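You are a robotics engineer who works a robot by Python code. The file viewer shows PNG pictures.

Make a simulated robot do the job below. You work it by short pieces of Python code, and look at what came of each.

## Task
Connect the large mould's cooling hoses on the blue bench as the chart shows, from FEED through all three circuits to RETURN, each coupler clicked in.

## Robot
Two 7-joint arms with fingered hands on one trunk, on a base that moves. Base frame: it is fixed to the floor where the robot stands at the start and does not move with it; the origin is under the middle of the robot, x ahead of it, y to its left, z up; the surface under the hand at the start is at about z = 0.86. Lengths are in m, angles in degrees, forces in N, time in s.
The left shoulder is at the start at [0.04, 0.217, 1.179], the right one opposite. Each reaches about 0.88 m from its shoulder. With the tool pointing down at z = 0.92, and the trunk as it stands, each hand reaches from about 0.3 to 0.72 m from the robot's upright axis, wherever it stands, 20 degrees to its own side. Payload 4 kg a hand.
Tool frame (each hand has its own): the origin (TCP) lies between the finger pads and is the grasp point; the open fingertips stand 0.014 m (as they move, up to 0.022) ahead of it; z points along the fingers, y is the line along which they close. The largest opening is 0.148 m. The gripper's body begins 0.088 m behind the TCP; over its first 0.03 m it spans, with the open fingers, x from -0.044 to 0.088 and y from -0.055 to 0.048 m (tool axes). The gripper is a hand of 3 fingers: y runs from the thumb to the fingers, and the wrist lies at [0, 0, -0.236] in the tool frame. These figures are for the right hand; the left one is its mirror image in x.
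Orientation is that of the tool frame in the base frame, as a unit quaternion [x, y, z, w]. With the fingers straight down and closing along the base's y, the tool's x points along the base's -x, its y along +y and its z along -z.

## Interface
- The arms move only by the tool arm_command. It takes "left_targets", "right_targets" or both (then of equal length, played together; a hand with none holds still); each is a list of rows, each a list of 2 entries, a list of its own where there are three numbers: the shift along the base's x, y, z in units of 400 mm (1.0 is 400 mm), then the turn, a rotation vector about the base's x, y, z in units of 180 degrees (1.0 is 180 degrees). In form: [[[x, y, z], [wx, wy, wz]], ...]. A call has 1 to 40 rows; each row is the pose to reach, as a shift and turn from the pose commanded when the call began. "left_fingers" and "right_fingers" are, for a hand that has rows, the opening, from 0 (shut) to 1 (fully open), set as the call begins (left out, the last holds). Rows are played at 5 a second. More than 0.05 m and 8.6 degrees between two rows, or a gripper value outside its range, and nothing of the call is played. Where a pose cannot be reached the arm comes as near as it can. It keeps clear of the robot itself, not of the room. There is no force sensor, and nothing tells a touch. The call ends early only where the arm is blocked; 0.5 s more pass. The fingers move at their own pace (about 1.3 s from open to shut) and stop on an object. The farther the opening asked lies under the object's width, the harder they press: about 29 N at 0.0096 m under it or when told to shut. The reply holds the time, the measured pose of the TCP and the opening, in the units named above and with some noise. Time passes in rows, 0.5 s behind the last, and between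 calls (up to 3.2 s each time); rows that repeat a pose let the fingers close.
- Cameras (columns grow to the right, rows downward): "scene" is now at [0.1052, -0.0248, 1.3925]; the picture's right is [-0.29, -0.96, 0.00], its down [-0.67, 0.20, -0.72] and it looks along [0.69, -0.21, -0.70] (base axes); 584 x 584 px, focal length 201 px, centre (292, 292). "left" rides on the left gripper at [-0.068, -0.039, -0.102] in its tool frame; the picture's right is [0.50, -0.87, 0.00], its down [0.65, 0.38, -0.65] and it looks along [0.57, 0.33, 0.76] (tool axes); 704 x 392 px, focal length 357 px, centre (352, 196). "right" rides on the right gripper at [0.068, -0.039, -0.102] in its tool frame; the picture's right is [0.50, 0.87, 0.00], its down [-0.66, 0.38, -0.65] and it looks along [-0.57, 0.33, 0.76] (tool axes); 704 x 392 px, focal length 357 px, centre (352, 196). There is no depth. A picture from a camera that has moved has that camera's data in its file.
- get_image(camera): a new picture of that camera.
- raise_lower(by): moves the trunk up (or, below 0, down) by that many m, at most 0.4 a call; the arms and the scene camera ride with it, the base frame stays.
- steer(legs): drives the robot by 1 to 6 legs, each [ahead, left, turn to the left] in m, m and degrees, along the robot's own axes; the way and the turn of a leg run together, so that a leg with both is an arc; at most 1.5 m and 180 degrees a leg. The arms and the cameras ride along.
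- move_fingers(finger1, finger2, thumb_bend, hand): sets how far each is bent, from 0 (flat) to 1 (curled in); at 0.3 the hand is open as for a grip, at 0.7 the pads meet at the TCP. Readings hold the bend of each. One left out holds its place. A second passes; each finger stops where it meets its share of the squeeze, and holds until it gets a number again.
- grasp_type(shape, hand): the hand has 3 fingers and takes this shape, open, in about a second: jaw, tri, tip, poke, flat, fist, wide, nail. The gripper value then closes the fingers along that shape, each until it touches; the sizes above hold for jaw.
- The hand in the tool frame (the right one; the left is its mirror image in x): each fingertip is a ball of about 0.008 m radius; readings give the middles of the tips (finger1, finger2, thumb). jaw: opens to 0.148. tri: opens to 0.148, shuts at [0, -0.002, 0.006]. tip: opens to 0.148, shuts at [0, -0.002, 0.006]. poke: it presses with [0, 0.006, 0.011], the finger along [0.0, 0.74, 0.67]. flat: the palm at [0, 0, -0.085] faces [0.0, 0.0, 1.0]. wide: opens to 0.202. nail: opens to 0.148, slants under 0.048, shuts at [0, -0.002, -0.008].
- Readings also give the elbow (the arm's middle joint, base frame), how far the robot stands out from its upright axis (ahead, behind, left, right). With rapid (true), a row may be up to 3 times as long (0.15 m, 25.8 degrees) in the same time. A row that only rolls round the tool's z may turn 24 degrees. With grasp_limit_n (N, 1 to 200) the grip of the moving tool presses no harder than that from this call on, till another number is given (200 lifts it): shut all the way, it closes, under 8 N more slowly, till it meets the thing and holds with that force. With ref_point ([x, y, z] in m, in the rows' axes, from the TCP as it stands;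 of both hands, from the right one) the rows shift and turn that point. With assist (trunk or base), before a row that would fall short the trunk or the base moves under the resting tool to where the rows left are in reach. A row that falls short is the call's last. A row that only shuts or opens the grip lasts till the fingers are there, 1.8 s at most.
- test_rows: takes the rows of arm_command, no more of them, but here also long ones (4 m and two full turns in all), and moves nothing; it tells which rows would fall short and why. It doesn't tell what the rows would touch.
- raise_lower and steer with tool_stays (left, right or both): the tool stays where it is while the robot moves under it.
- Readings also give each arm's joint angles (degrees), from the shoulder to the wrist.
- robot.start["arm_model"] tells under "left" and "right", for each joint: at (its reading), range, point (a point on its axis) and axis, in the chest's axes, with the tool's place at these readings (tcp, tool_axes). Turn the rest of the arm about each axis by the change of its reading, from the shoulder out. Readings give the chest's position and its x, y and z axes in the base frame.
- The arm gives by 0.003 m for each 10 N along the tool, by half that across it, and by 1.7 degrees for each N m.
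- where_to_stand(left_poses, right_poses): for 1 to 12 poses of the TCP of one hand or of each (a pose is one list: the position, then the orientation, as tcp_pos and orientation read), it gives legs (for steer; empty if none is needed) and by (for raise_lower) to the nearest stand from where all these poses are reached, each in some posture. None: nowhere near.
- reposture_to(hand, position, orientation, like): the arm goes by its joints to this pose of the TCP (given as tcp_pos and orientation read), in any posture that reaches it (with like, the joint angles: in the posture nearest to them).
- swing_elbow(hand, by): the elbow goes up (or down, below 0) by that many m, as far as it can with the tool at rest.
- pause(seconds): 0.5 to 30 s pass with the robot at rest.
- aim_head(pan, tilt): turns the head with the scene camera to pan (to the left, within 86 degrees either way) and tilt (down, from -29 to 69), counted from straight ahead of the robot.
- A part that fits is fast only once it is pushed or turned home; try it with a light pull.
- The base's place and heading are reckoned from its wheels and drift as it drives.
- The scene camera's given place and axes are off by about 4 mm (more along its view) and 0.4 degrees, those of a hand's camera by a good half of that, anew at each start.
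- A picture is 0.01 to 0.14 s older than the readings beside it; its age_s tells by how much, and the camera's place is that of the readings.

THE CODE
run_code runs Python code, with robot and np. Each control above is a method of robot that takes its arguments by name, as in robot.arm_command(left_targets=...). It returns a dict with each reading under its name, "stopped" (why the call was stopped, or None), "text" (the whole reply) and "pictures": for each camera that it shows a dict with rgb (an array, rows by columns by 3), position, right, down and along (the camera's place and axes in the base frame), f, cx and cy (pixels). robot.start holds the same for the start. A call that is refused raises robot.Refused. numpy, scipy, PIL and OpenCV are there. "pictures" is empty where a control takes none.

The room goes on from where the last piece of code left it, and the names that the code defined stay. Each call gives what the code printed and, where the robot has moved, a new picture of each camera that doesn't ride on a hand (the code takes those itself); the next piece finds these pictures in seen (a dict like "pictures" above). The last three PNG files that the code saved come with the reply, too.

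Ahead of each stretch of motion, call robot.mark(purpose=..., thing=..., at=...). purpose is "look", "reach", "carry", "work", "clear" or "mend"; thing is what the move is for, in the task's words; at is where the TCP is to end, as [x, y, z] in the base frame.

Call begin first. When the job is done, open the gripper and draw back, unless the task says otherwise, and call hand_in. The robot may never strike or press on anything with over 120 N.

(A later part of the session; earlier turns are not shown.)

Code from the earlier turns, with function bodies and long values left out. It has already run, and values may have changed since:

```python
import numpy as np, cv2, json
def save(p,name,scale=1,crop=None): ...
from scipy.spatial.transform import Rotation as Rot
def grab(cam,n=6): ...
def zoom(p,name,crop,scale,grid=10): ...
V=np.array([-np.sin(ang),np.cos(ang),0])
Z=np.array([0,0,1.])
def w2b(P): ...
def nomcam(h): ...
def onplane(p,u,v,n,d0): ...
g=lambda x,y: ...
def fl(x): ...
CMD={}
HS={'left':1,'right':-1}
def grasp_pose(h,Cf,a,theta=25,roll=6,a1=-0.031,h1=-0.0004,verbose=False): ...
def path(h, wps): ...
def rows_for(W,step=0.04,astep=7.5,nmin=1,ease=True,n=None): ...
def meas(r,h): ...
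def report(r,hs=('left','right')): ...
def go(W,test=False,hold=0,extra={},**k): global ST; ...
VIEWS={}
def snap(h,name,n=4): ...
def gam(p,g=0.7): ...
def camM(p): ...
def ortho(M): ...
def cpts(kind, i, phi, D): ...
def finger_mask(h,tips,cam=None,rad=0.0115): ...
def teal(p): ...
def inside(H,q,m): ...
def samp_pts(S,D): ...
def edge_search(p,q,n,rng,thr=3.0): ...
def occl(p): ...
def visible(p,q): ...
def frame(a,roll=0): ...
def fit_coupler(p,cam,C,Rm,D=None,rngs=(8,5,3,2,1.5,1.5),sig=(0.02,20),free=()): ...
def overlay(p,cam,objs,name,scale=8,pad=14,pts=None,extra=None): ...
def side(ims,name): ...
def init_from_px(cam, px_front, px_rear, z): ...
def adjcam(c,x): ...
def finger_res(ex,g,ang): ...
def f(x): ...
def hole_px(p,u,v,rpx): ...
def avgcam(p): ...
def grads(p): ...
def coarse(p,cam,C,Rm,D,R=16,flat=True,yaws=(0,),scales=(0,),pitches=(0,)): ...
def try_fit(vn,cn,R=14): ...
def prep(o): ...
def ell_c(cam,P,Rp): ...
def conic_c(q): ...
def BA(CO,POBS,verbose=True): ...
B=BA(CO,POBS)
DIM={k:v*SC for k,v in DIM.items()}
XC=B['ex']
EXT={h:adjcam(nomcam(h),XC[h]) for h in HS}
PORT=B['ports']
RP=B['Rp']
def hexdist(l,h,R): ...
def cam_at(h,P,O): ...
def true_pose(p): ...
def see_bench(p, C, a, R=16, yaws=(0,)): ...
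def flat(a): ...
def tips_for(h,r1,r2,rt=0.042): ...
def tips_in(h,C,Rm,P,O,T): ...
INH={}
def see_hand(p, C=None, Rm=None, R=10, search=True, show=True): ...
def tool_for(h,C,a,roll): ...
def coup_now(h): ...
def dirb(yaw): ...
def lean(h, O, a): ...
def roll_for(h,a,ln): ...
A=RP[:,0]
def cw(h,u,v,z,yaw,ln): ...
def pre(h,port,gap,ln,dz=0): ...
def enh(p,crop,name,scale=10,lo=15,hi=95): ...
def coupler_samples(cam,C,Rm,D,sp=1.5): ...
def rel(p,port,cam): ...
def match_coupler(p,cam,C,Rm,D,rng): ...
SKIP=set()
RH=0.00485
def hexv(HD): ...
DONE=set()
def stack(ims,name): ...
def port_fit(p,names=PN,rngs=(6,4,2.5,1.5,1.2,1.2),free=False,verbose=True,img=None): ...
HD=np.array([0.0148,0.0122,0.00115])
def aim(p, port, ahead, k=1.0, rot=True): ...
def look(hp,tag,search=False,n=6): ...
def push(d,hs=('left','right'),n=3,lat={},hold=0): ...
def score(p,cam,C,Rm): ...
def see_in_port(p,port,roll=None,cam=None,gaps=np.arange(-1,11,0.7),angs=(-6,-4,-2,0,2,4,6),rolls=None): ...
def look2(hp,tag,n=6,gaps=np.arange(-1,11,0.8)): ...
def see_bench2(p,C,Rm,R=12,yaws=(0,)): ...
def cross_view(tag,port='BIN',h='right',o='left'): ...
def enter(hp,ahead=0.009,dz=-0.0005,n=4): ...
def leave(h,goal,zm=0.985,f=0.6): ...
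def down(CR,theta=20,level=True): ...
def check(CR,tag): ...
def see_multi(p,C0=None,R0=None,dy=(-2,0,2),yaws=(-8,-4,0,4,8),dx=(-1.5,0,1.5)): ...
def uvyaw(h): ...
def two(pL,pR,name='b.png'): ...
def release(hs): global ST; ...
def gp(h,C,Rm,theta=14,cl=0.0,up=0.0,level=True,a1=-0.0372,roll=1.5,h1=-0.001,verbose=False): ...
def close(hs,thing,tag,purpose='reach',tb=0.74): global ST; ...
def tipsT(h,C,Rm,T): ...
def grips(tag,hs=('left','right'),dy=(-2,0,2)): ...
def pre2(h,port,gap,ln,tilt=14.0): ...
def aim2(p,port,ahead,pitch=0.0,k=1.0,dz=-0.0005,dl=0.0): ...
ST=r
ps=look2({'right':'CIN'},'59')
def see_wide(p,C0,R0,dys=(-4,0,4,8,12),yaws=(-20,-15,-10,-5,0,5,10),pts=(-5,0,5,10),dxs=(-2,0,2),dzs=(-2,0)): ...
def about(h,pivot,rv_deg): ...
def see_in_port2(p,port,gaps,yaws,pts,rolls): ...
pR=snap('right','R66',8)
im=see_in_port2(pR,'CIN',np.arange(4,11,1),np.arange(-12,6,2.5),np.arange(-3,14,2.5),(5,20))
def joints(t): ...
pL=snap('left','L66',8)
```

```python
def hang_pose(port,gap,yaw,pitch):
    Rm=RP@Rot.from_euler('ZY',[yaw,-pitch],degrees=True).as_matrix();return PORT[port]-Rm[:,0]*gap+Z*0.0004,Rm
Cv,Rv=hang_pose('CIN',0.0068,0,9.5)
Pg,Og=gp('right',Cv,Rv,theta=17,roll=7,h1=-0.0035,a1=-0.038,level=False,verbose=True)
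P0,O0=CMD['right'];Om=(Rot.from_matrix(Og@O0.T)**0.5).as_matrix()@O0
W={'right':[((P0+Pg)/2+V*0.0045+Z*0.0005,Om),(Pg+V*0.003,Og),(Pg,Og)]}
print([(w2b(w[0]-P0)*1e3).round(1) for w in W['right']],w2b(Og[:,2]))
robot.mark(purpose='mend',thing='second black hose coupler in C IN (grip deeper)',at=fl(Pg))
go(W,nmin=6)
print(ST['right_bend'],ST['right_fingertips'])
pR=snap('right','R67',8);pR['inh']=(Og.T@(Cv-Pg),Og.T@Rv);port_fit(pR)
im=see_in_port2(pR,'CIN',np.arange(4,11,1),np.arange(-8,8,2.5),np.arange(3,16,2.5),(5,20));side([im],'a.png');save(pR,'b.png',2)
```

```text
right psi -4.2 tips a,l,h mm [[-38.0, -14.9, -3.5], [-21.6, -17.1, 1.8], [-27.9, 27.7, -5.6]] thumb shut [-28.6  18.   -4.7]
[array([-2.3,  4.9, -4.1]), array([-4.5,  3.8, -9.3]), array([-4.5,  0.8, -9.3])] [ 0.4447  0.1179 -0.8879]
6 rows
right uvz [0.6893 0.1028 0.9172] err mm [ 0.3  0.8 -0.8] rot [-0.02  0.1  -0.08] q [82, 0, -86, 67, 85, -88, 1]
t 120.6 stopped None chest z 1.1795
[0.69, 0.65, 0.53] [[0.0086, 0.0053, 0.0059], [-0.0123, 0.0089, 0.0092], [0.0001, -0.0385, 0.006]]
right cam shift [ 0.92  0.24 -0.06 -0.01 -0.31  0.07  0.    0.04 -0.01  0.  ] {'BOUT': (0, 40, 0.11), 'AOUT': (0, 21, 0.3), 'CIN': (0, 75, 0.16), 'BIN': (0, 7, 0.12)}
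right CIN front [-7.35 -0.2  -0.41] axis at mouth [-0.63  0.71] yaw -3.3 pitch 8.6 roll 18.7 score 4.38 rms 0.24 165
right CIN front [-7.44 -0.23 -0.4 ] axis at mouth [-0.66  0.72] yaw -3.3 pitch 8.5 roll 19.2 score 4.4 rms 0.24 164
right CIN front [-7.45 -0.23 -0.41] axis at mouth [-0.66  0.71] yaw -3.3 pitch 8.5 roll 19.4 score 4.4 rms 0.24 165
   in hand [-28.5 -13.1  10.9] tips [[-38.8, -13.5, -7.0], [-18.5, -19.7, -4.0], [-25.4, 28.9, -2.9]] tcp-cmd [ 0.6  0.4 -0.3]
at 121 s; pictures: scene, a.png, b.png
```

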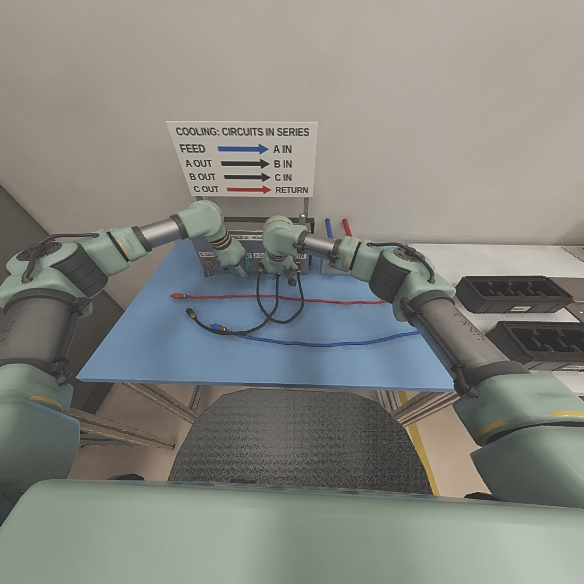

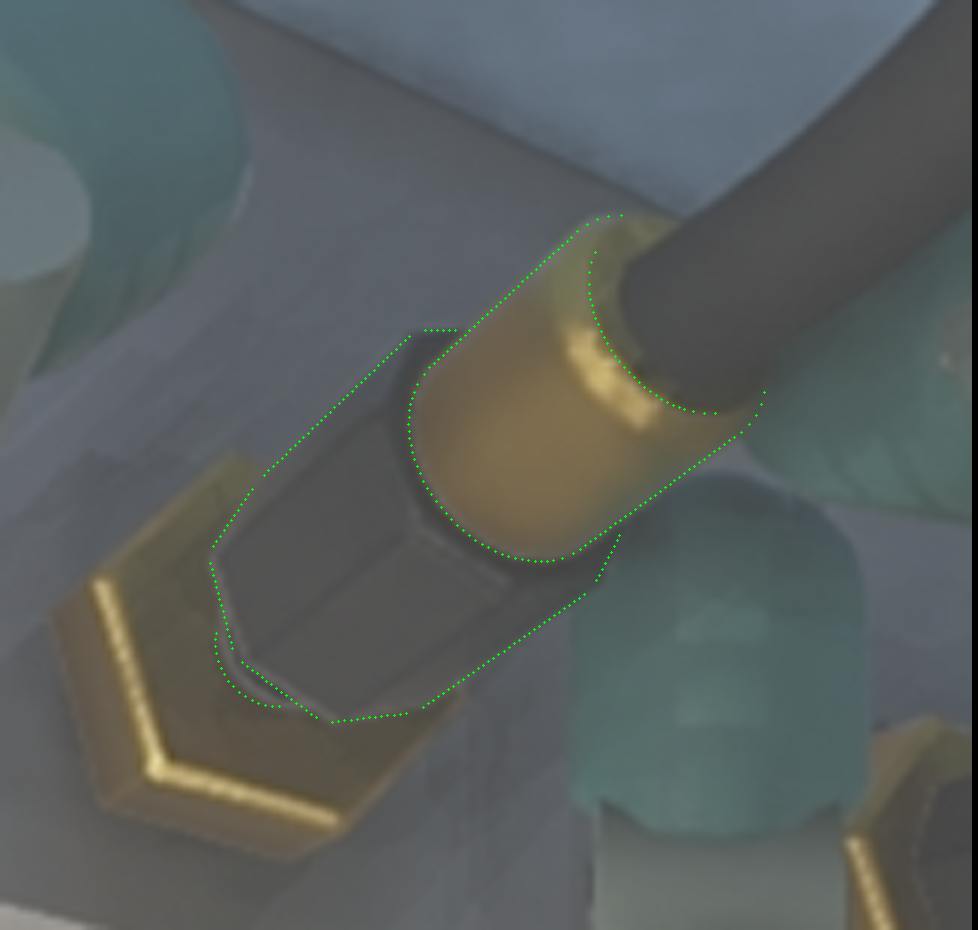

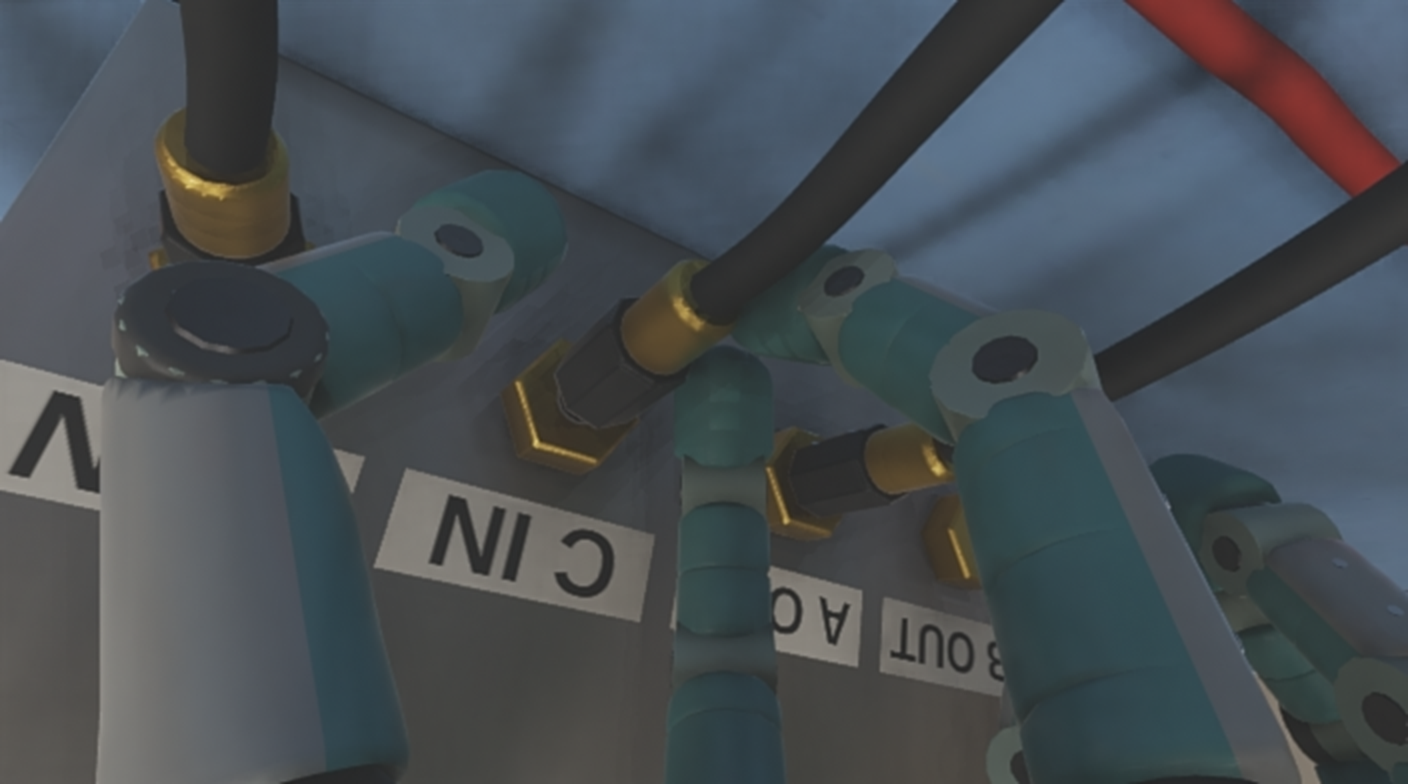

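```python
robot.mark(purpose='mend',thing='second black hose coupler in C IN (grip deeper)',at=fl(CMD['right'][0]))
r=robot.move_fingers(finger2=0.68,hand='right');ST=r;print(ST['right_bend'],ST['right_fingertips'])
pR=snap('right','R68',8);pR['inh']=INH['right'];port_fit(pR)
im=see_in_port2(pR,'CIN',np.arange(5,11,1),np.arange(-8,8,2.5),np.arange(3,16,2.5),(20,));side([im],'a.png')
print(INH['right'][1][:,0])
```

```text
[0.69, 0.67, 0.53] [[0.0086, 0.0053, 0.0059], [-0.0117, 0.0072, 0.0062], [0.0001, -0.0385, 0.006]]
right cam shift [ 0.25 -0.02 -0.21  0.01 -0.15  0.08 -0.    0.01 -0.01  0.  ] {'BOUT': (0, 41, 0.08), 'AOUT': (0, 26, 0.2), 'CIN': (0, 74, 0.18), 'BIN': (0, 7, 0.09)}
right CIN front [-7.26 -0.22 -0.37] axis at mouth [-0.62  0.7 ] yaw -3.2 pitch 8.4 roll 19.0 score 4.22 rms 0.24 155
right CIN front [-7.4  -0.24 -0.34] axis at mouth [-0.63  0.75] yaw -3.1 pitch 8.3 roll 19.5 score 4.24 rms 0.24 155
right CIN front [-7.34 -0.22 -0.35] axis at mouth [-0.62  0.73] yaw -3.1 pitch 8.3 roll 19.4 score 4.24 rms 0.24 155
   in hand [-28.7 -12.7  10.8] tips [[-38.9, -13.1, -7.2], [-19.9, -17.6, -1.5], [-25.6, 29.2, -3.1]] tcp-cmd [ 0.5 -0.1 -0.4]
[-0.9456 -0.1201  0.3024]
at 122 s; pictures: scene, a.png
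```

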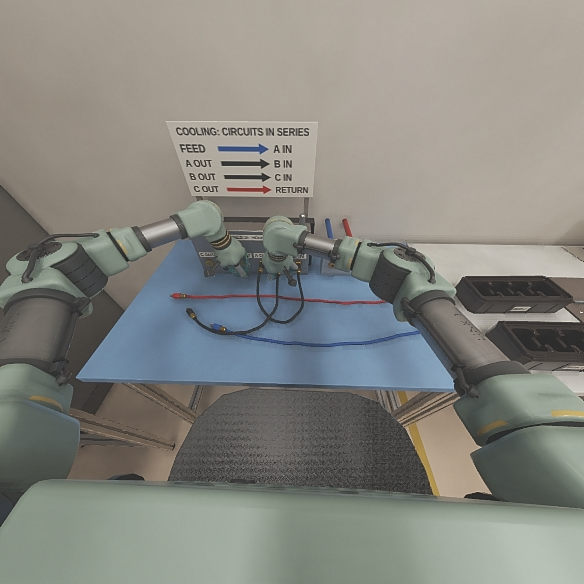

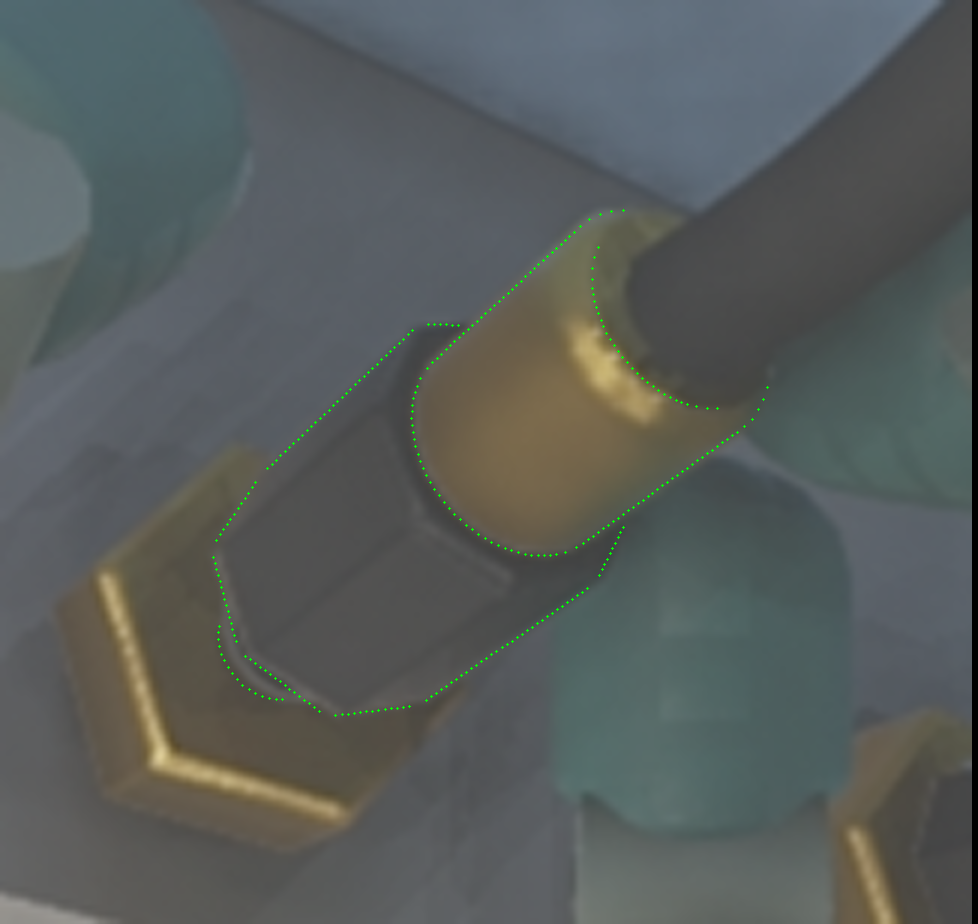

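```python
def pose_for_tips(h,Cw,aw,O_near,a_t,f1,ahl):
    # hand pose in which the coupler (Cw,aw) has axis a_t in the tool frame and finger1's tip lies at ahl
    a_t=np.array(a_t)/np.linalg.norm(a_t);c=np.cross(O_near@a_t,aw);O=Rot.from_rotvec(c/np.linalg.norm(c)*np.arcsin(np.linalg.norm(c))).as_matrix()@O_near
    up=-(Z-a_t*(a_t@Z));up/=np.linalg.norm(up);l=np.cross(up,a_t)*HS[h]
    Ct=np.array(f1)-np.stack([a_t,l,up]).T@(np.array(ahl)*1e-3)
    return Cw-O@Ct,O,Ct
Cw,Rw=coup_now('right')
f1=ST['right_fingertips'][0]
P1,O1,Ct=pose_for_tips('right',Cw,Rw[:,0],CMD['right'][1],(-0.952,-0.04,0.302),f1,(-38.3,-16.3,-4.5))
print(w2b(P1-CMD['right'][0])*1e3,tipsT('right',Ct,O1.T@Rw,ST['right_fingertips']))
robot.mark(purpose='mend',thing='second black hose coupler in C IN (grip deeper)',at=fl(P1))
go({'right':[(P1,O1)]},nmin=2);print(ST['right_bend'],ST['right_fingertips'])
pR=snap('right','R69',8);pR['inh']=(Ct,O1.T@Rw);port_fit(pR)
im=see_in_port2(pR,'CIN',np.arange(5,11,1),np.arange(-8,8,2.5),np.arange(3,16,2.5),(20,));side([im],'a.png')
```

```text
[-0.0177  2.1285  2.6446] [[-38.3, -16.3, -4.5], [-19.0, -19.1, 1.3], [-28.4, 27.1, -1.5]]
2 rows
right uvz [0.6882 0.1051 0.9201] err mm [-0.8  0.9 -0.5] rot [-0.15  0.29  0.12] q [83, -1, -86, 66, 86, -89, 6]
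t 122.6 stopped None chest z 1.1795
[0.69, 0.68, 0.53] [[0.0086, 0.0053, 0.0059], [-0.0103, 0.0045, 0.0061], [0.0001, -0.0385, 0.006]]
right cam shift [-0.26 -0.    0.19 -0.01  0.09 -0.06  0.    0.03 -0.   -0.  ] {'BOUT': (0, 29, 0.15), 'AOUT': (0, 55, 0.23), 'CIN': (0, 75, 0.16)}
right CIN front [-7.12 -0.03 -0.38] axis at mouth [-0.34  0.67] yaw -2.4 pitch 8.3 roll 20.0 score 4.33 rms 0.34 157
right CIN front [-7.19 -0.04 -0.38] axis at mouth [-0.34  0.66] yaw -2.4 pitch 8.3 roll 20.3 score 4.33 rms 0.33 157
right CIN front [-7.13 -0.   -0.42] axis at mouth [-0.3   0.61] yaw -2.3 pitch 8.2 roll 20.4 score 4.33 rms 0.33 155
   in hand [-29.2 -13.2  13.6] tips [[-38.9, -17.1, -4.4], [-20.9, -17.0, 1.2], [-29.2, 26.4, -1.4]] tcp-cmd [-0.   0.5 -0.3]
at 123 s; pictures: scene, a.png
```

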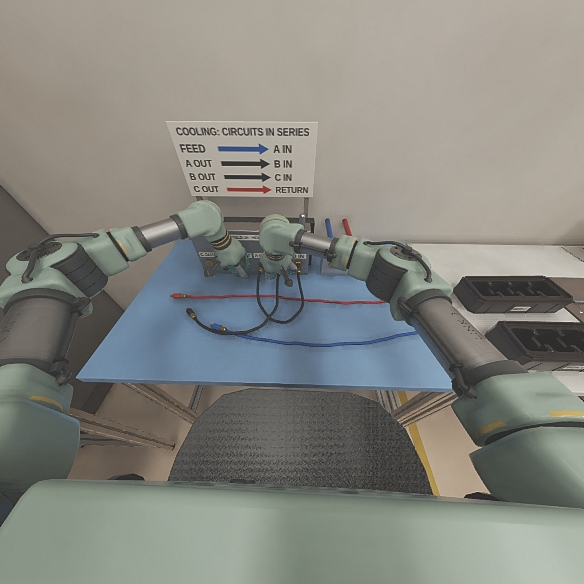

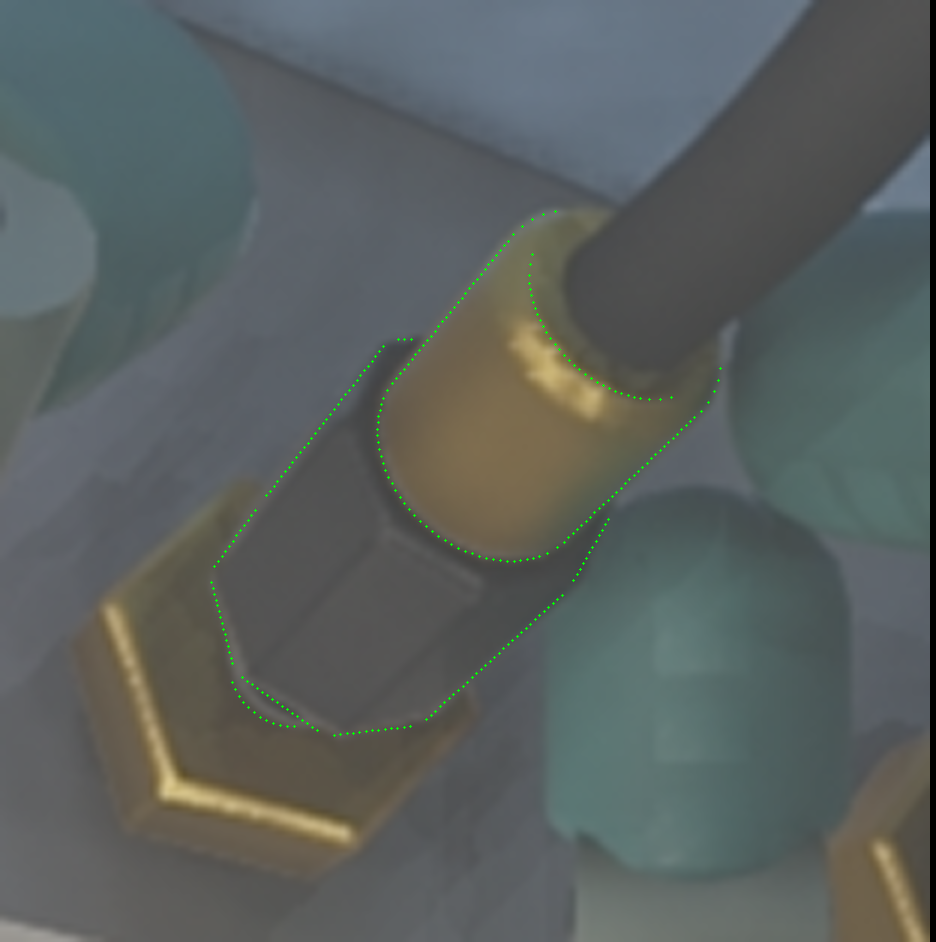

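```python
P,O=CMD['right'];P=P-O[:,1]*0.0045
robot.mark(purpose='mend',thing='second black hose coupler in C IN (grip deeper)',at=fl(P))
go({'right':[(P,O)]},nmin=2,extra={'grasp_limit_n':200});print(ST['right_bend'],ST['right_fingertips'])
pR=snap('right','R70',6);pR['inh']=INH['right'];port_fit(pR)
im=see_in_port2(pR,'CIN',np.arange(5,11,1),np.arange(-6,11,2.5),np.arange(3,16,2.5),(20,))
ok=abs(INH['right'][0][2]-0.0136)<0.003
if ok:
    r=robot.move_fingers(thumb_bend=0.74,hand='right');ST=r;print(ST['right_bend'],ST['right_fingertips']);report(r,['right'])
    pR=snap('right','R71',6);pR['inh']=(INH['right'][0]+[0,0.004,0],INH['right'][1]);port_fit(pR)
    im2=see_in_port2(pR,'CIN',np.arange(4,11,1),np.arange(-14,6,2.5),np.arange(0,14,2.5),(10,25));side([im,im2],'a.png')
else: side([im],'a.png')
```

```text
2 rows
right uvz [0.6885 0.1001 0.9201] err mm [-0.6  0.5 -0. ] rot [-0.26  0.27  0.09] q [83, 0, -86, 66, 86, -89, 6]
t 123.9 stopped None chest z 1.1795
[0.69, 0.68, 0.53] [[0.0086, 0.0053, 0.0059], [-0.0103, 0.0045, 0.0061], [0.0001, -0.0385, 0.006]]
right cam shift [ 0.43  0.07  0.39 -0.01  0.01  0.04  0.   -0.01 -0.01  0.  ] {'BOUT': (0, 20, 0.07), 'AOUT': (0, 60, 0.23), 'CIN': (0, 51, 0.15)}
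right CIN front [-6.75 -0.42 -0.62] axis at mouth [-0.38  0.46] yaw 0.4 pitch 9.1 roll 18.9 score 3.97 rms 0.36 138
right CIN front [-6.55 -0.39 -0.67] axis at mouth [-0.36  0.39] yaw 0.3 pitch 9.2 roll 18.8 score 4.0 rms 0.35 139
right CIN front [-6.59 -0.4  -0.66] axis at mouth [-0.36  0.4 ] yaw 0.3 pitch 9.2 roll 18.9 score 4.0 rms 0.36 137
   in hand [-29.5  -9.3  14.1] tips [[-38.6, -15.1, -3.3], [-20.5, -14.1, 2.1], [-31.0, 28.8, -1.1]] tcp-cmd [ 0.   0.7 -0.2]
[0.67, 0.65, 0.69] [[0.0081, 0.0114, 0.0059], [-0.0116, 0.011, 0.0096], [0.0002, -0.0137, 0.0066]]
right uvz [0.6889 0.1    0.9197] err mm [-0.1  0.3 -0.4] rot [-0.29  0.14 -0.17] q [83, 0, -86, 66, 86, -90, 6]
t 125.3 stopped None chest z 1.1794
right cam shift [-1.44  0.35 -0.05 -0.01  0.   -0.07 -0.    0.05 -0.    0.  ] {'BOUT': (0, 18, 0.06), 'AOUT': (0, 33, 0.24), 'CIN': (0, 40, 0.11), 'BIN': (0, 66, 0.15)}
right CIN front [-5.27  1.07 -0.44] axis at mouth [0.22 0.1 ] yaw -9.2 pitch 5.8 roll 12.5 score 2.96 rms 0.32 75
right CIN front [-4.76  1.14 -0.56] axis at mouth [ 0.35 -0.05] yaw -9.4 pitch 6.1 roll 13.3 score 2.96 rms 0.31 75
right CIN front [-4.95  1.23 -0.58] axis at mouth [ 0.42 -0.06] yaw -9.2 pitch 5.9 roll 11.2 score 2.97 rms 0.25 75
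   in hand [-29.9  -5.6  15.5] tips [[-41.1, -10.6, -4.2], [-21.5, -13.4, -1.3], [-29.7, 12.9, -1.0]] tcp-cmd [ 0.7 -1.4  0.5]
at 125 s; pictures: scene, a.png
```

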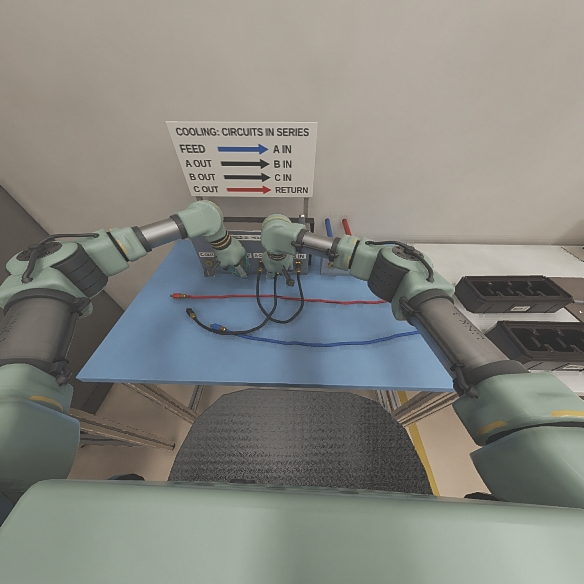

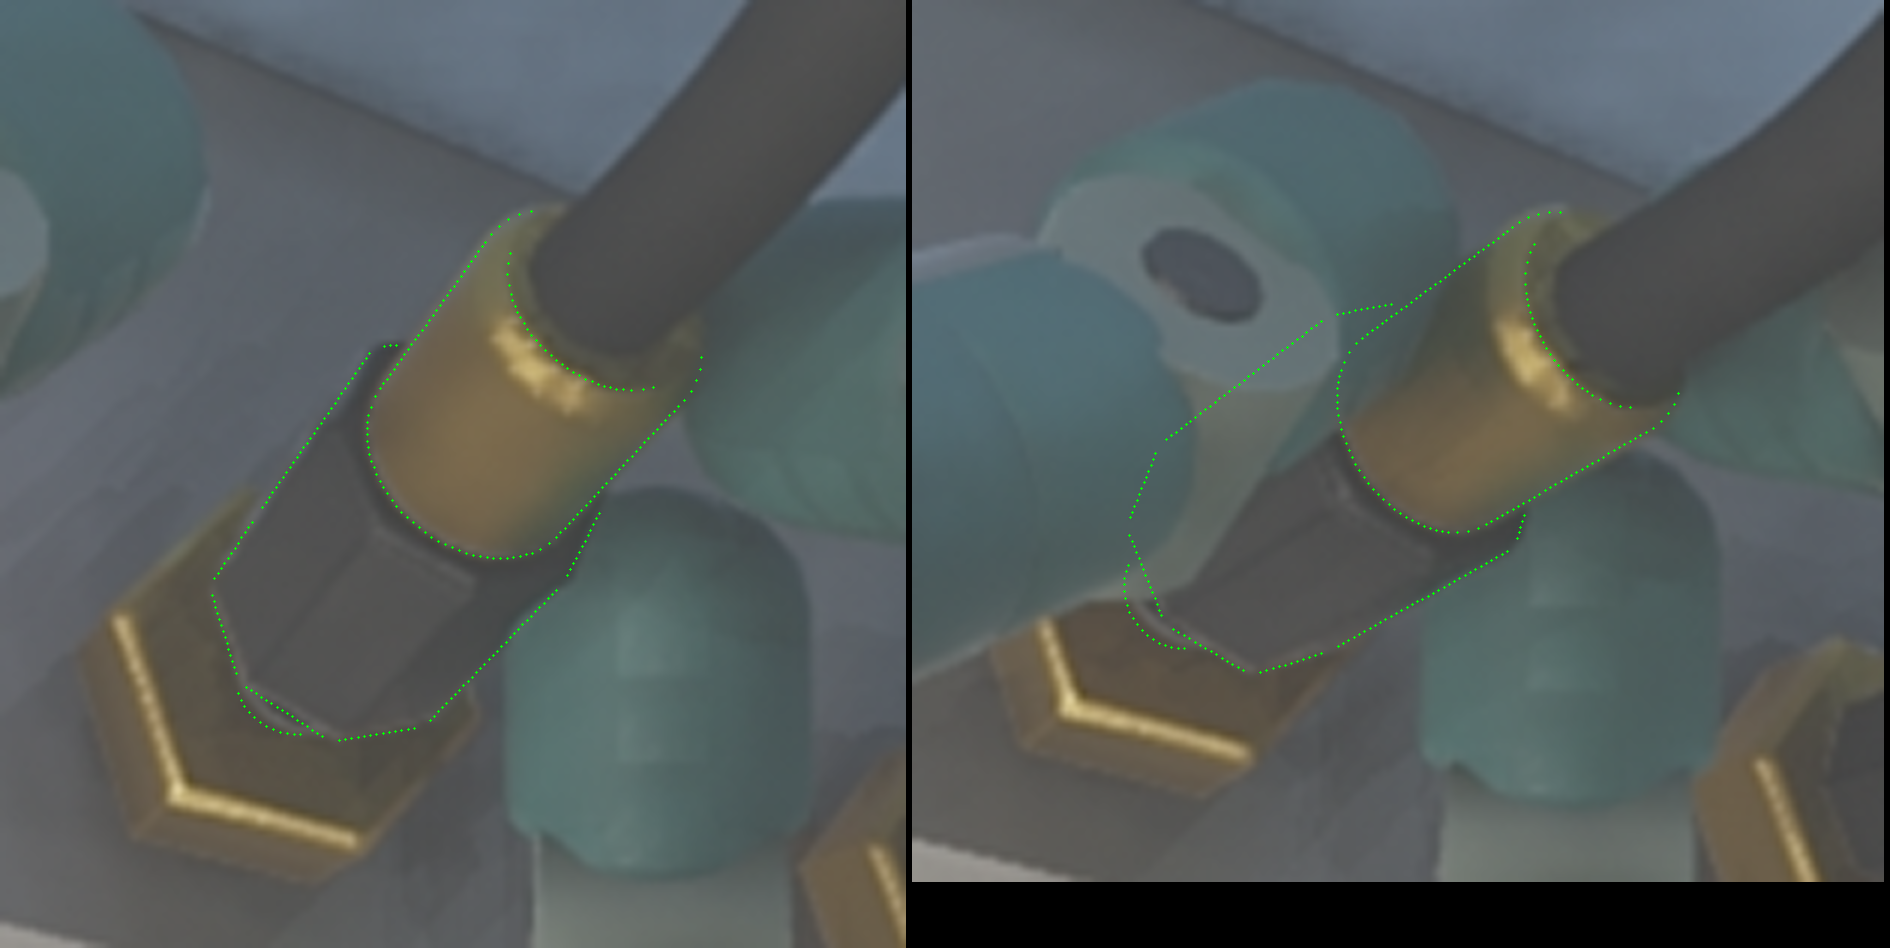

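```python
P,O=about('right',PORT['CIN']+A*0.002,V*5.0)
P=P-V*0.0048+A*0.002
print(w2b(P-CMD['right'][0])*1e3,w2b(O[:,2]))
robot.mark(purpose='work',thing='second black hose coupler into C IN',at=fl(P))
go({'right':[(P,O)]},nmin=3);print(ST['right_bend'],ST['right_fingertips'])
def inport(h,port,tag,gaps=np.arange(-1,9,1),yaws=np.arange(-7.5,8,2.5),pts=np.arange(-5,8,2.5),rolls=None):
    p=snap(h,h[0].upper()+tag,6);p['inh']=INH[h];port_fit(p,verbose=False)
    ro=np.degrees(np.arcsin((CMD[h][1]@INH[h][1][:,1])[2]))
    im=see_in_port2(p,port,gaps,yaws,pts,rolls or (ro,));ps[h]=p;return im
side([inport('right','CIN','72',gaps=np.arange(3,9,1),yaws=np.arange(-10,6,2.5))],'a.png')
```

```text
[ 2.1599 -4.7939  3.6045] [ 0.3644  0.0938 -0.9265]
3 rows
right uvz [0.6906 0.0951 0.9228] err mm [-0.6  0.3 -1. ] rot [-0.3   0.1   0.12] q [84, -2, -84, 61, 92, -92, 1]
t 126.5 stopped None chest z 1.1794
[0.66, 0.64, 0.68] [[0.0091, 0.0118, 0.0069], [-0.012, 0.0138, 0.0069], [0.0005, -0.0115, 0.0063]]
right CIN front [-5.64  0.62  0.47] axis at mouth [-0.07  0.58] yaw -7.0 pitch 1.1 roll 7.1 score 3.03 rms 0.31 82
right CIN front [-5.15  0.8   0.25] axis at mouth [0.16 0.36] yaw -7.1 pitch 1.2 roll 6.8 score 3.03 rms 0.34 83
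right CIN front [-5.04  0.79  0.2 ] axis at mouth [0.14 0.32] yaw -7.4 pitch 1.3 roll 7.0 score 3.04 rms 0.34 80
   in hand [-29.9  -1.8  14.2] tips [[-40.6, -8.4, -6.3], [-21.1, -13.1, 0.4], [-29.8, 13.6, -2.0]] tcp-cmd [-0.8 -0.7 -0.9]
at 126 s; pictures: scene, a.png
```

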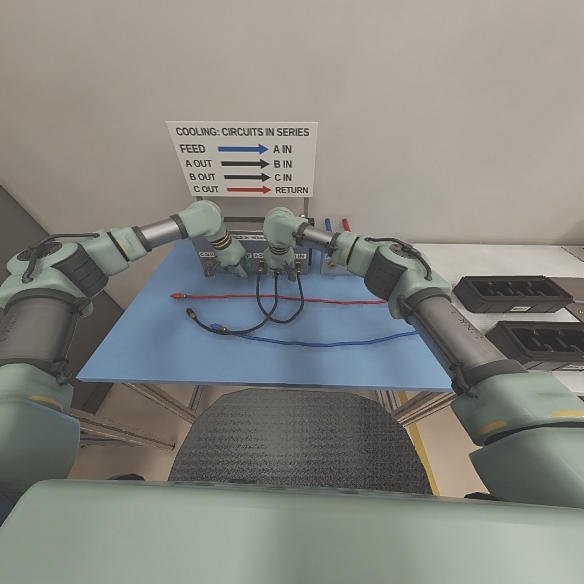

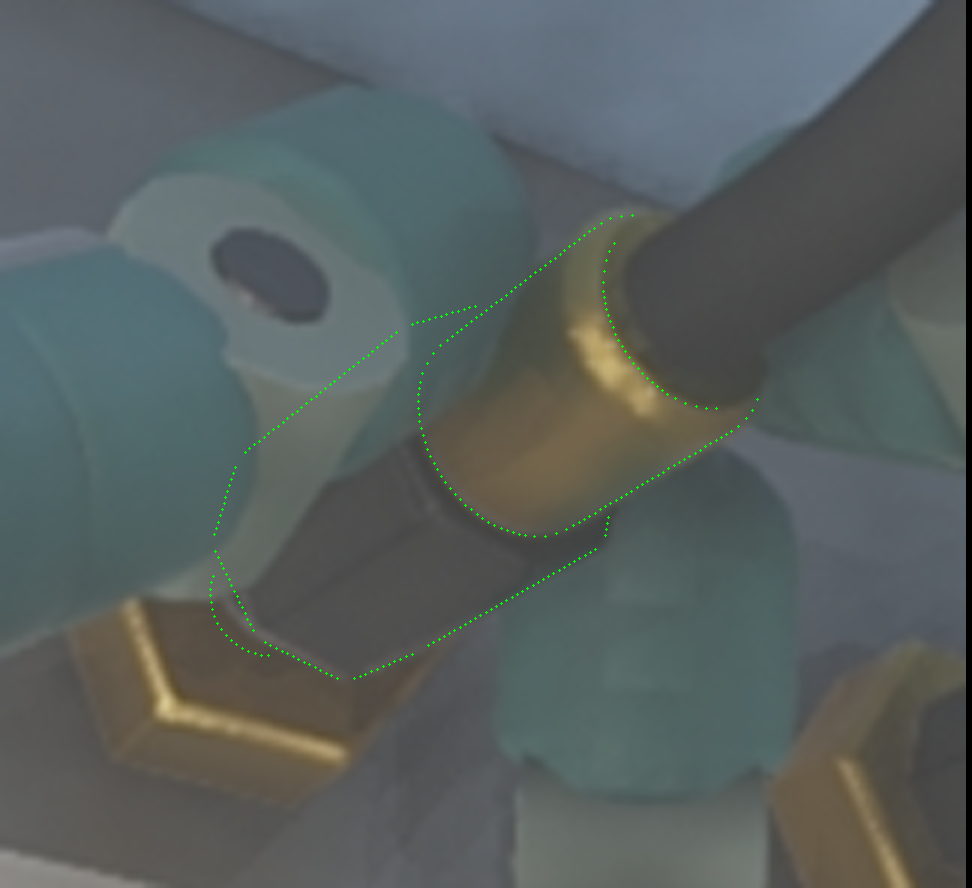

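```python
P,O=about('right',PORT['CIN']+A*0.002,Z*6.5)
P=P+A*0.003
print(w2b(P-CMD['right'][0])*1e3,w2b(O[:,2]))
robot.mark(purpose='work',thing='second black hose coupler into C IN',at=fl(P))
go({'right':[(P,O)]},nmin=3);print(ST['right_bend'],ST['right_fingertips'])
side([inport('right','CIN','73',gaps=np.arange(2,8,1))],'a.png')
```

```text
[ 2.9117 -4.4475  0.    ] [ 0.3514  0.1345 -0.9265]
3 rows
right uvz [0.6923 0.0893 0.9229] err mm [-1.8 -1.1 -0.9] rot [-0.34  0.15 -0.25] q [83, 0, -83, 61, 92, -90, -7]
t 127.7 stopped None chest z 1.1794
[0.68, 0.66, 0.68] [[0.0085, 0.0075, 0.0059], [-0.0109, 0.0126, 0.0059], [0.0, -0.011, 0.0055]]
right CIN front [-4.09 -0.35  0.32] axis at mouth [-0.13  0.26] yaw 3.1 pitch -0.8 roll 6.7 score 3.02 rms 0.26 79
right CIN front [-4.08 -0.34  0.32] axis at mouth [-0.11  0.26] yaw 3.2 pitch -0.8 roll 6.8 score 3.02 rms 0.24 79
right CIN front [-4.16 -0.49  0.4 ] axis at mouth [-0.27  0.34] yaw 3.1 pitch -0.7 roll 7.9 score 3.05 rms 0.25 80
   in hand [-29.   -1.5  13.9] tips [[-38.3, -6.8, -6.5], [-20.5, -13.0, 0.5], [-29.5, 11.2, -2.6]] tcp-cmd [-1.9 -1.3 -0.6]
at 128 s; pictures: scene, a.png
```

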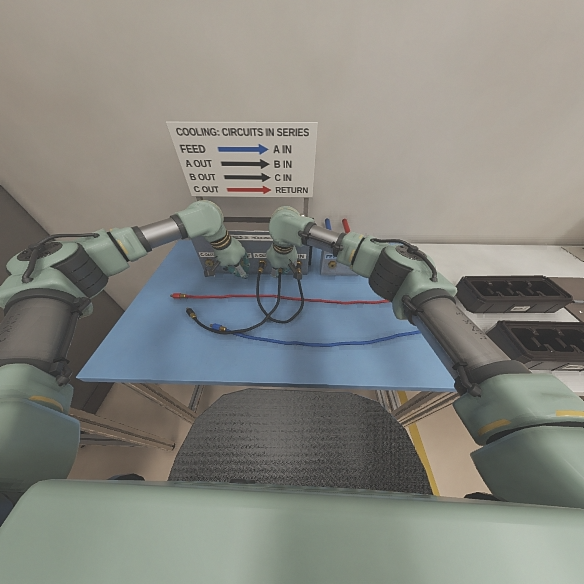

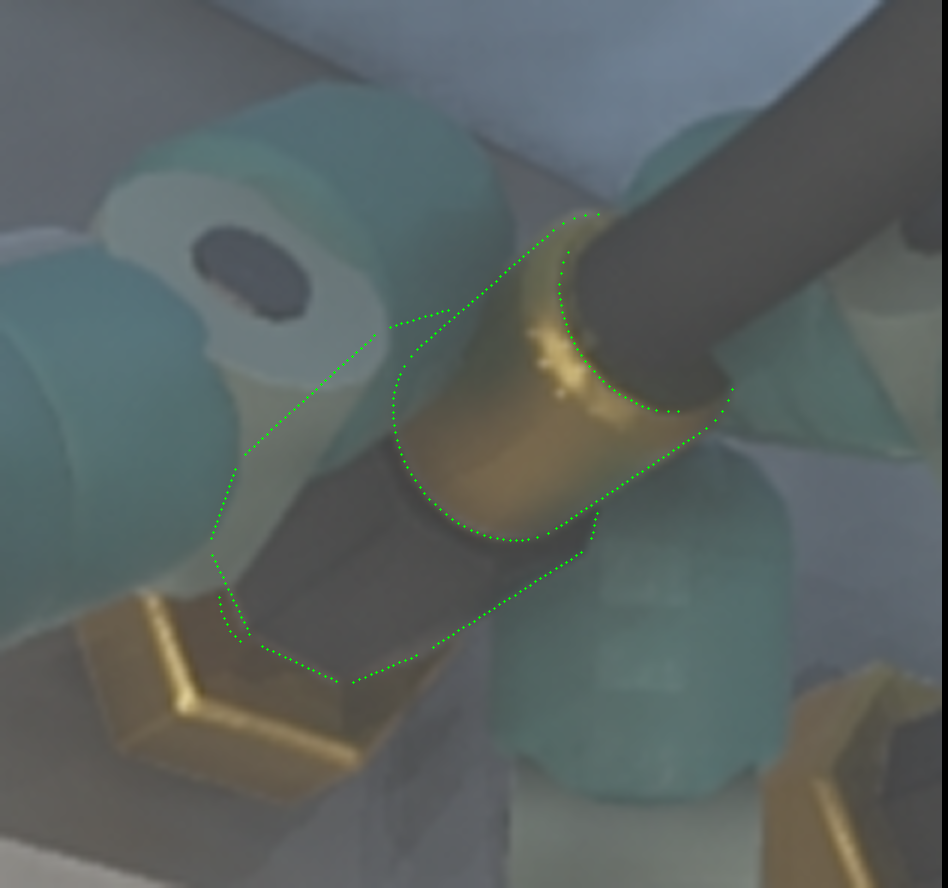

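```python
robot.mark(purpose='work',thing='second black hose coupler into C IN',at=fl(CMD['right'][0]+A*0.0105))
push(0.0105,['right'],n=4,lat={'right':(1.8,0)});print(ST['right_bend'],ST['right_fingertips'])
side([inport('right','CIN','74',gaps=np.arange(-2,6,1))],'a.png')
```

```text
4 rows
right uvz [0.6987 0.0905 0.9227] err mm [-5.9 -1.7 -1.1] rot [-0.23  0.53 -0.55] q [83, -2, -82, 57, 93, -90, -10]
t 129.2 stopped None chest z 1.1791
[0.67, 0.65, 0.68] [[0.0104, 0.0095, 0.0069], [-0.0097, 0.0139, 0.0075], [-0.0006, -0.0108, 0.0061]]
right CIN front [0.88 0.24 0.25] axis at mouth [0.24 0.24] yaw 0.1 pitch 0.9 roll 3.8 score 2.93 rms 0.22 76
right CIN front [0.89 0.14 0.19] axis at mouth [0.14 0.18] yaw -0.0 pitch 0.8 roll 5.4 score 2.94 rms 0.23 74
right CIN front [1.   0.21 0.19] axis at mouth [0.21 0.17] yaw -0.0 pitch 0.9 roll 4.8 score 2.94 rms 0.22 72
   in hand [-28.1  -2.4  12.7] tips [[-39.2, -7.7, -7.6], [-20.6, -14.2, -1.7], [-27.1, 11.3, -2.5]] tcp-cmd [-6.  -1.3 -1.4]
at 129 s; pictures: scene, a.png
```

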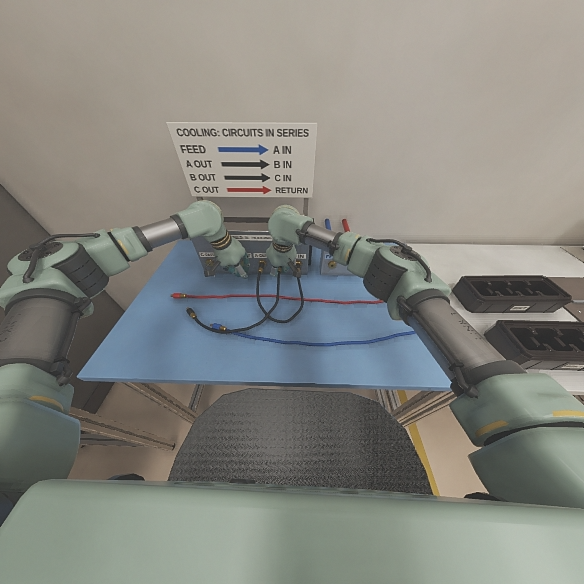

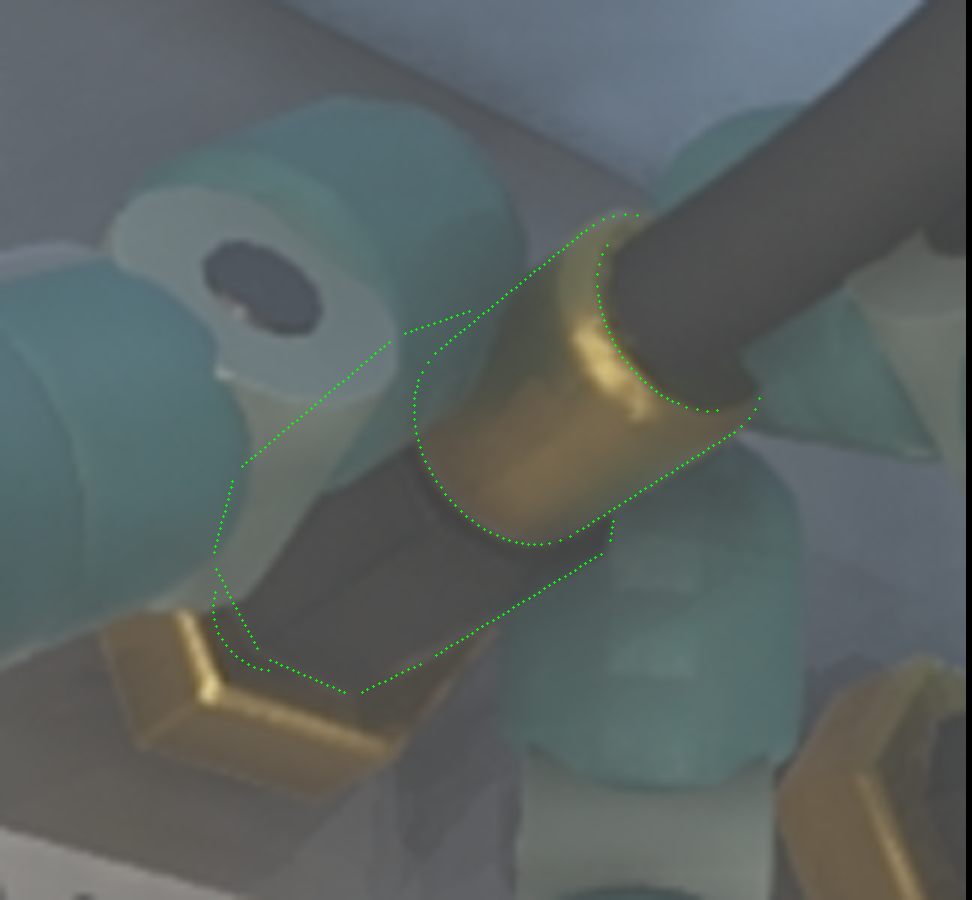

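```python
robot.mark(purpose='work',thing='light pull on the coupler at C IN',at=fl(CMD['right'][0]-A*0.011))
push(-0.011,['right'],n=3);print(ST['right_bend'],ST['right_fingertips'])
side([inport('right','CIN','75',gaps=np.arange(-2,6,1))],'a.png')
```

```text
3 rows
right uvz [0.6959 0.0912 0.9235] err mm [ 2.3 -1.  -0.3] rot [-0.34 -0.2  -0.52] q [83, 0, -83, 61, 92, -90, -7]
t 130.4 stopped None chest z 1.1787
[0.68, 0.65, 0.68] [[0.0079, 0.0075, 0.0062], [-0.011, 0.0135, 0.0075], [-0.0006, -0.0108, 0.0061]]
right CIN front [1.7  0.04 0.17] axis at mouth [0.04 0.17] yaw 0.0 pitch 0.1 roll 8.2 score 2.88 rms 0.25 77
right CIN front [1.61 0.08 0.2 ] axis at mouth [0.08 0.2 ] yaw 0.2 pitch 0.1 roll 7.3 score 2.88 rms 0.24 77
right CIN front [1.73 0.07 0.14] axis at mouth [0.07 0.14] yaw 0.0 pitch 0.1 roll 8.3 score 2.88 rms 0.24 75
   in hand [-29.9  -2.8  13.9] tips [[-38.9, -6.1, -6.5], [-21.5, -14.2, -1.3], [-29.2, 11.1, -2.7]] tcp-cmd [ 3.5 -1.2 -1.3]
at 130 s; pictures: scene, a.png
```

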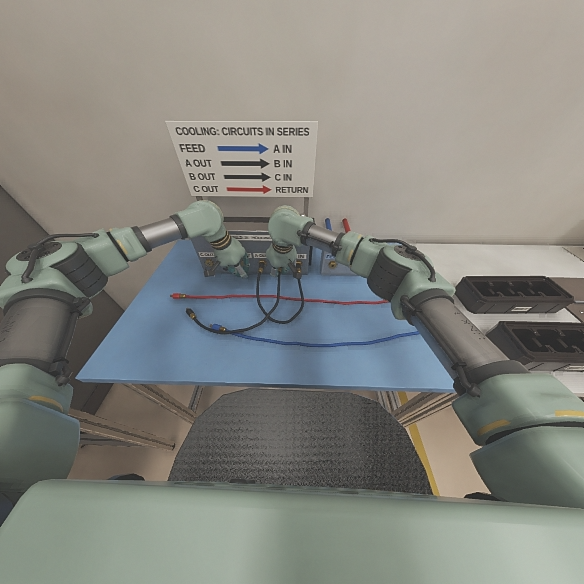

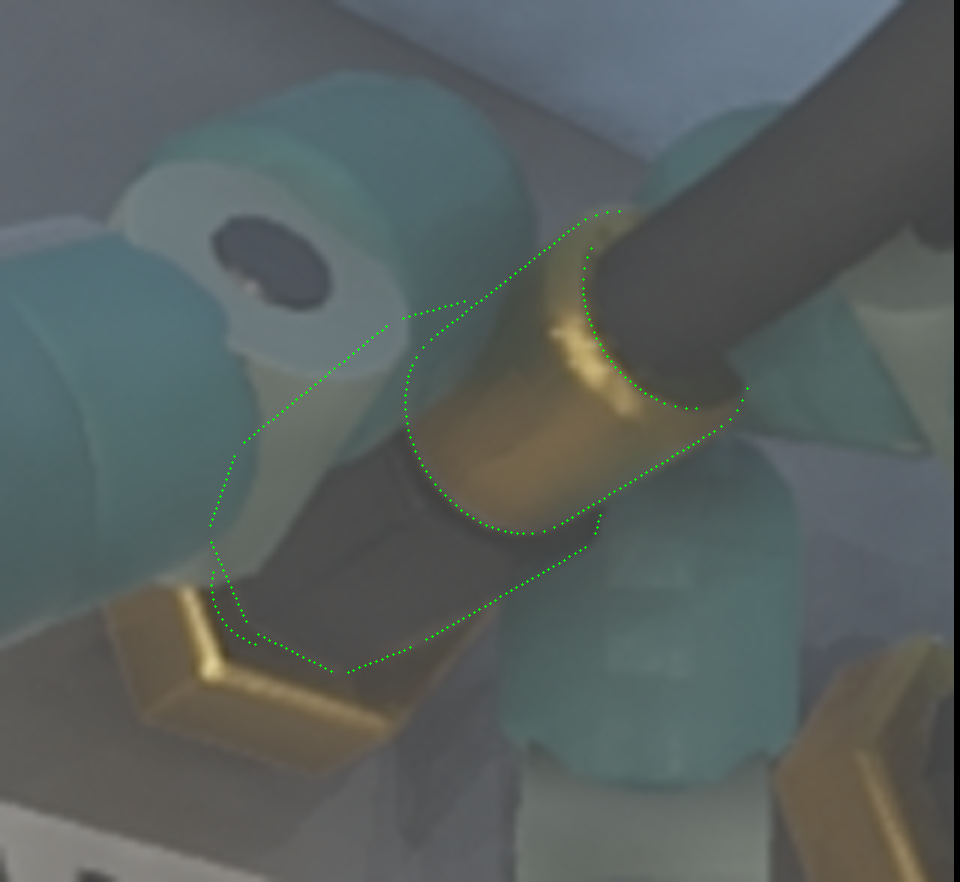

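```python
robot.mark(purpose='clear',thing='second black hose coupler at C IN',at=fl(CMD['right'][0]))
release(['right','left']);DONE.add('CIN');print(ST['right_fingertips'])
pS=grab('scene',10);VIEWS['S76']=pS
print(XC.keys() if isinstance(XC,dict) else XC, B['sc'] if not isinstance(B['sc'],dict) else B['sc'].keys())
zoom(pS,'a.png',(165,285,245,345),14,5);zoom(pS,'b.png',(400,285,470,345),14,5)
pR=snap('right','R76',4);save(pR,'c.png',1.5)
```

```text
right [0.67, 0.67, 0.53] [[0.0103, 0.0084, 0.0069], [-0.0076, 0.0115, 0.0061], [-0.0002, -0.039, 0.0055]] None
left [0.69, 0.68, 0.55] [[-0.0082, 0.0039, 0.006], [0.0096, 0.0065, 0.006], [0.0003, -0.0353, 0.0056]] None
right uvz [0.693  0.0932 0.9241] err mm [-0.5  1.   0.3] rot [-0.01  0.06  0.02] q [83, 0, -83, 61, 92, -90, -7]
left uvz [0.6741 0.2176 0.9291] err mm [ 1.4 -0.3  0. ] rot [-0.18  0.07  0.05] q [87, 37, -89, 81, 109, -85, -19]
t 133.4 stopped None chest z 1.178
[[0.0124, 0.0075, 0.006], [-0.0089, 0.0104, 0.0058], [-0.0002, -0.039, 0.0055]]
dict_keys(['left', 'right']) 1.009266781392367
at 133 s; pictures: scene, a.png, b.png, c.png
```

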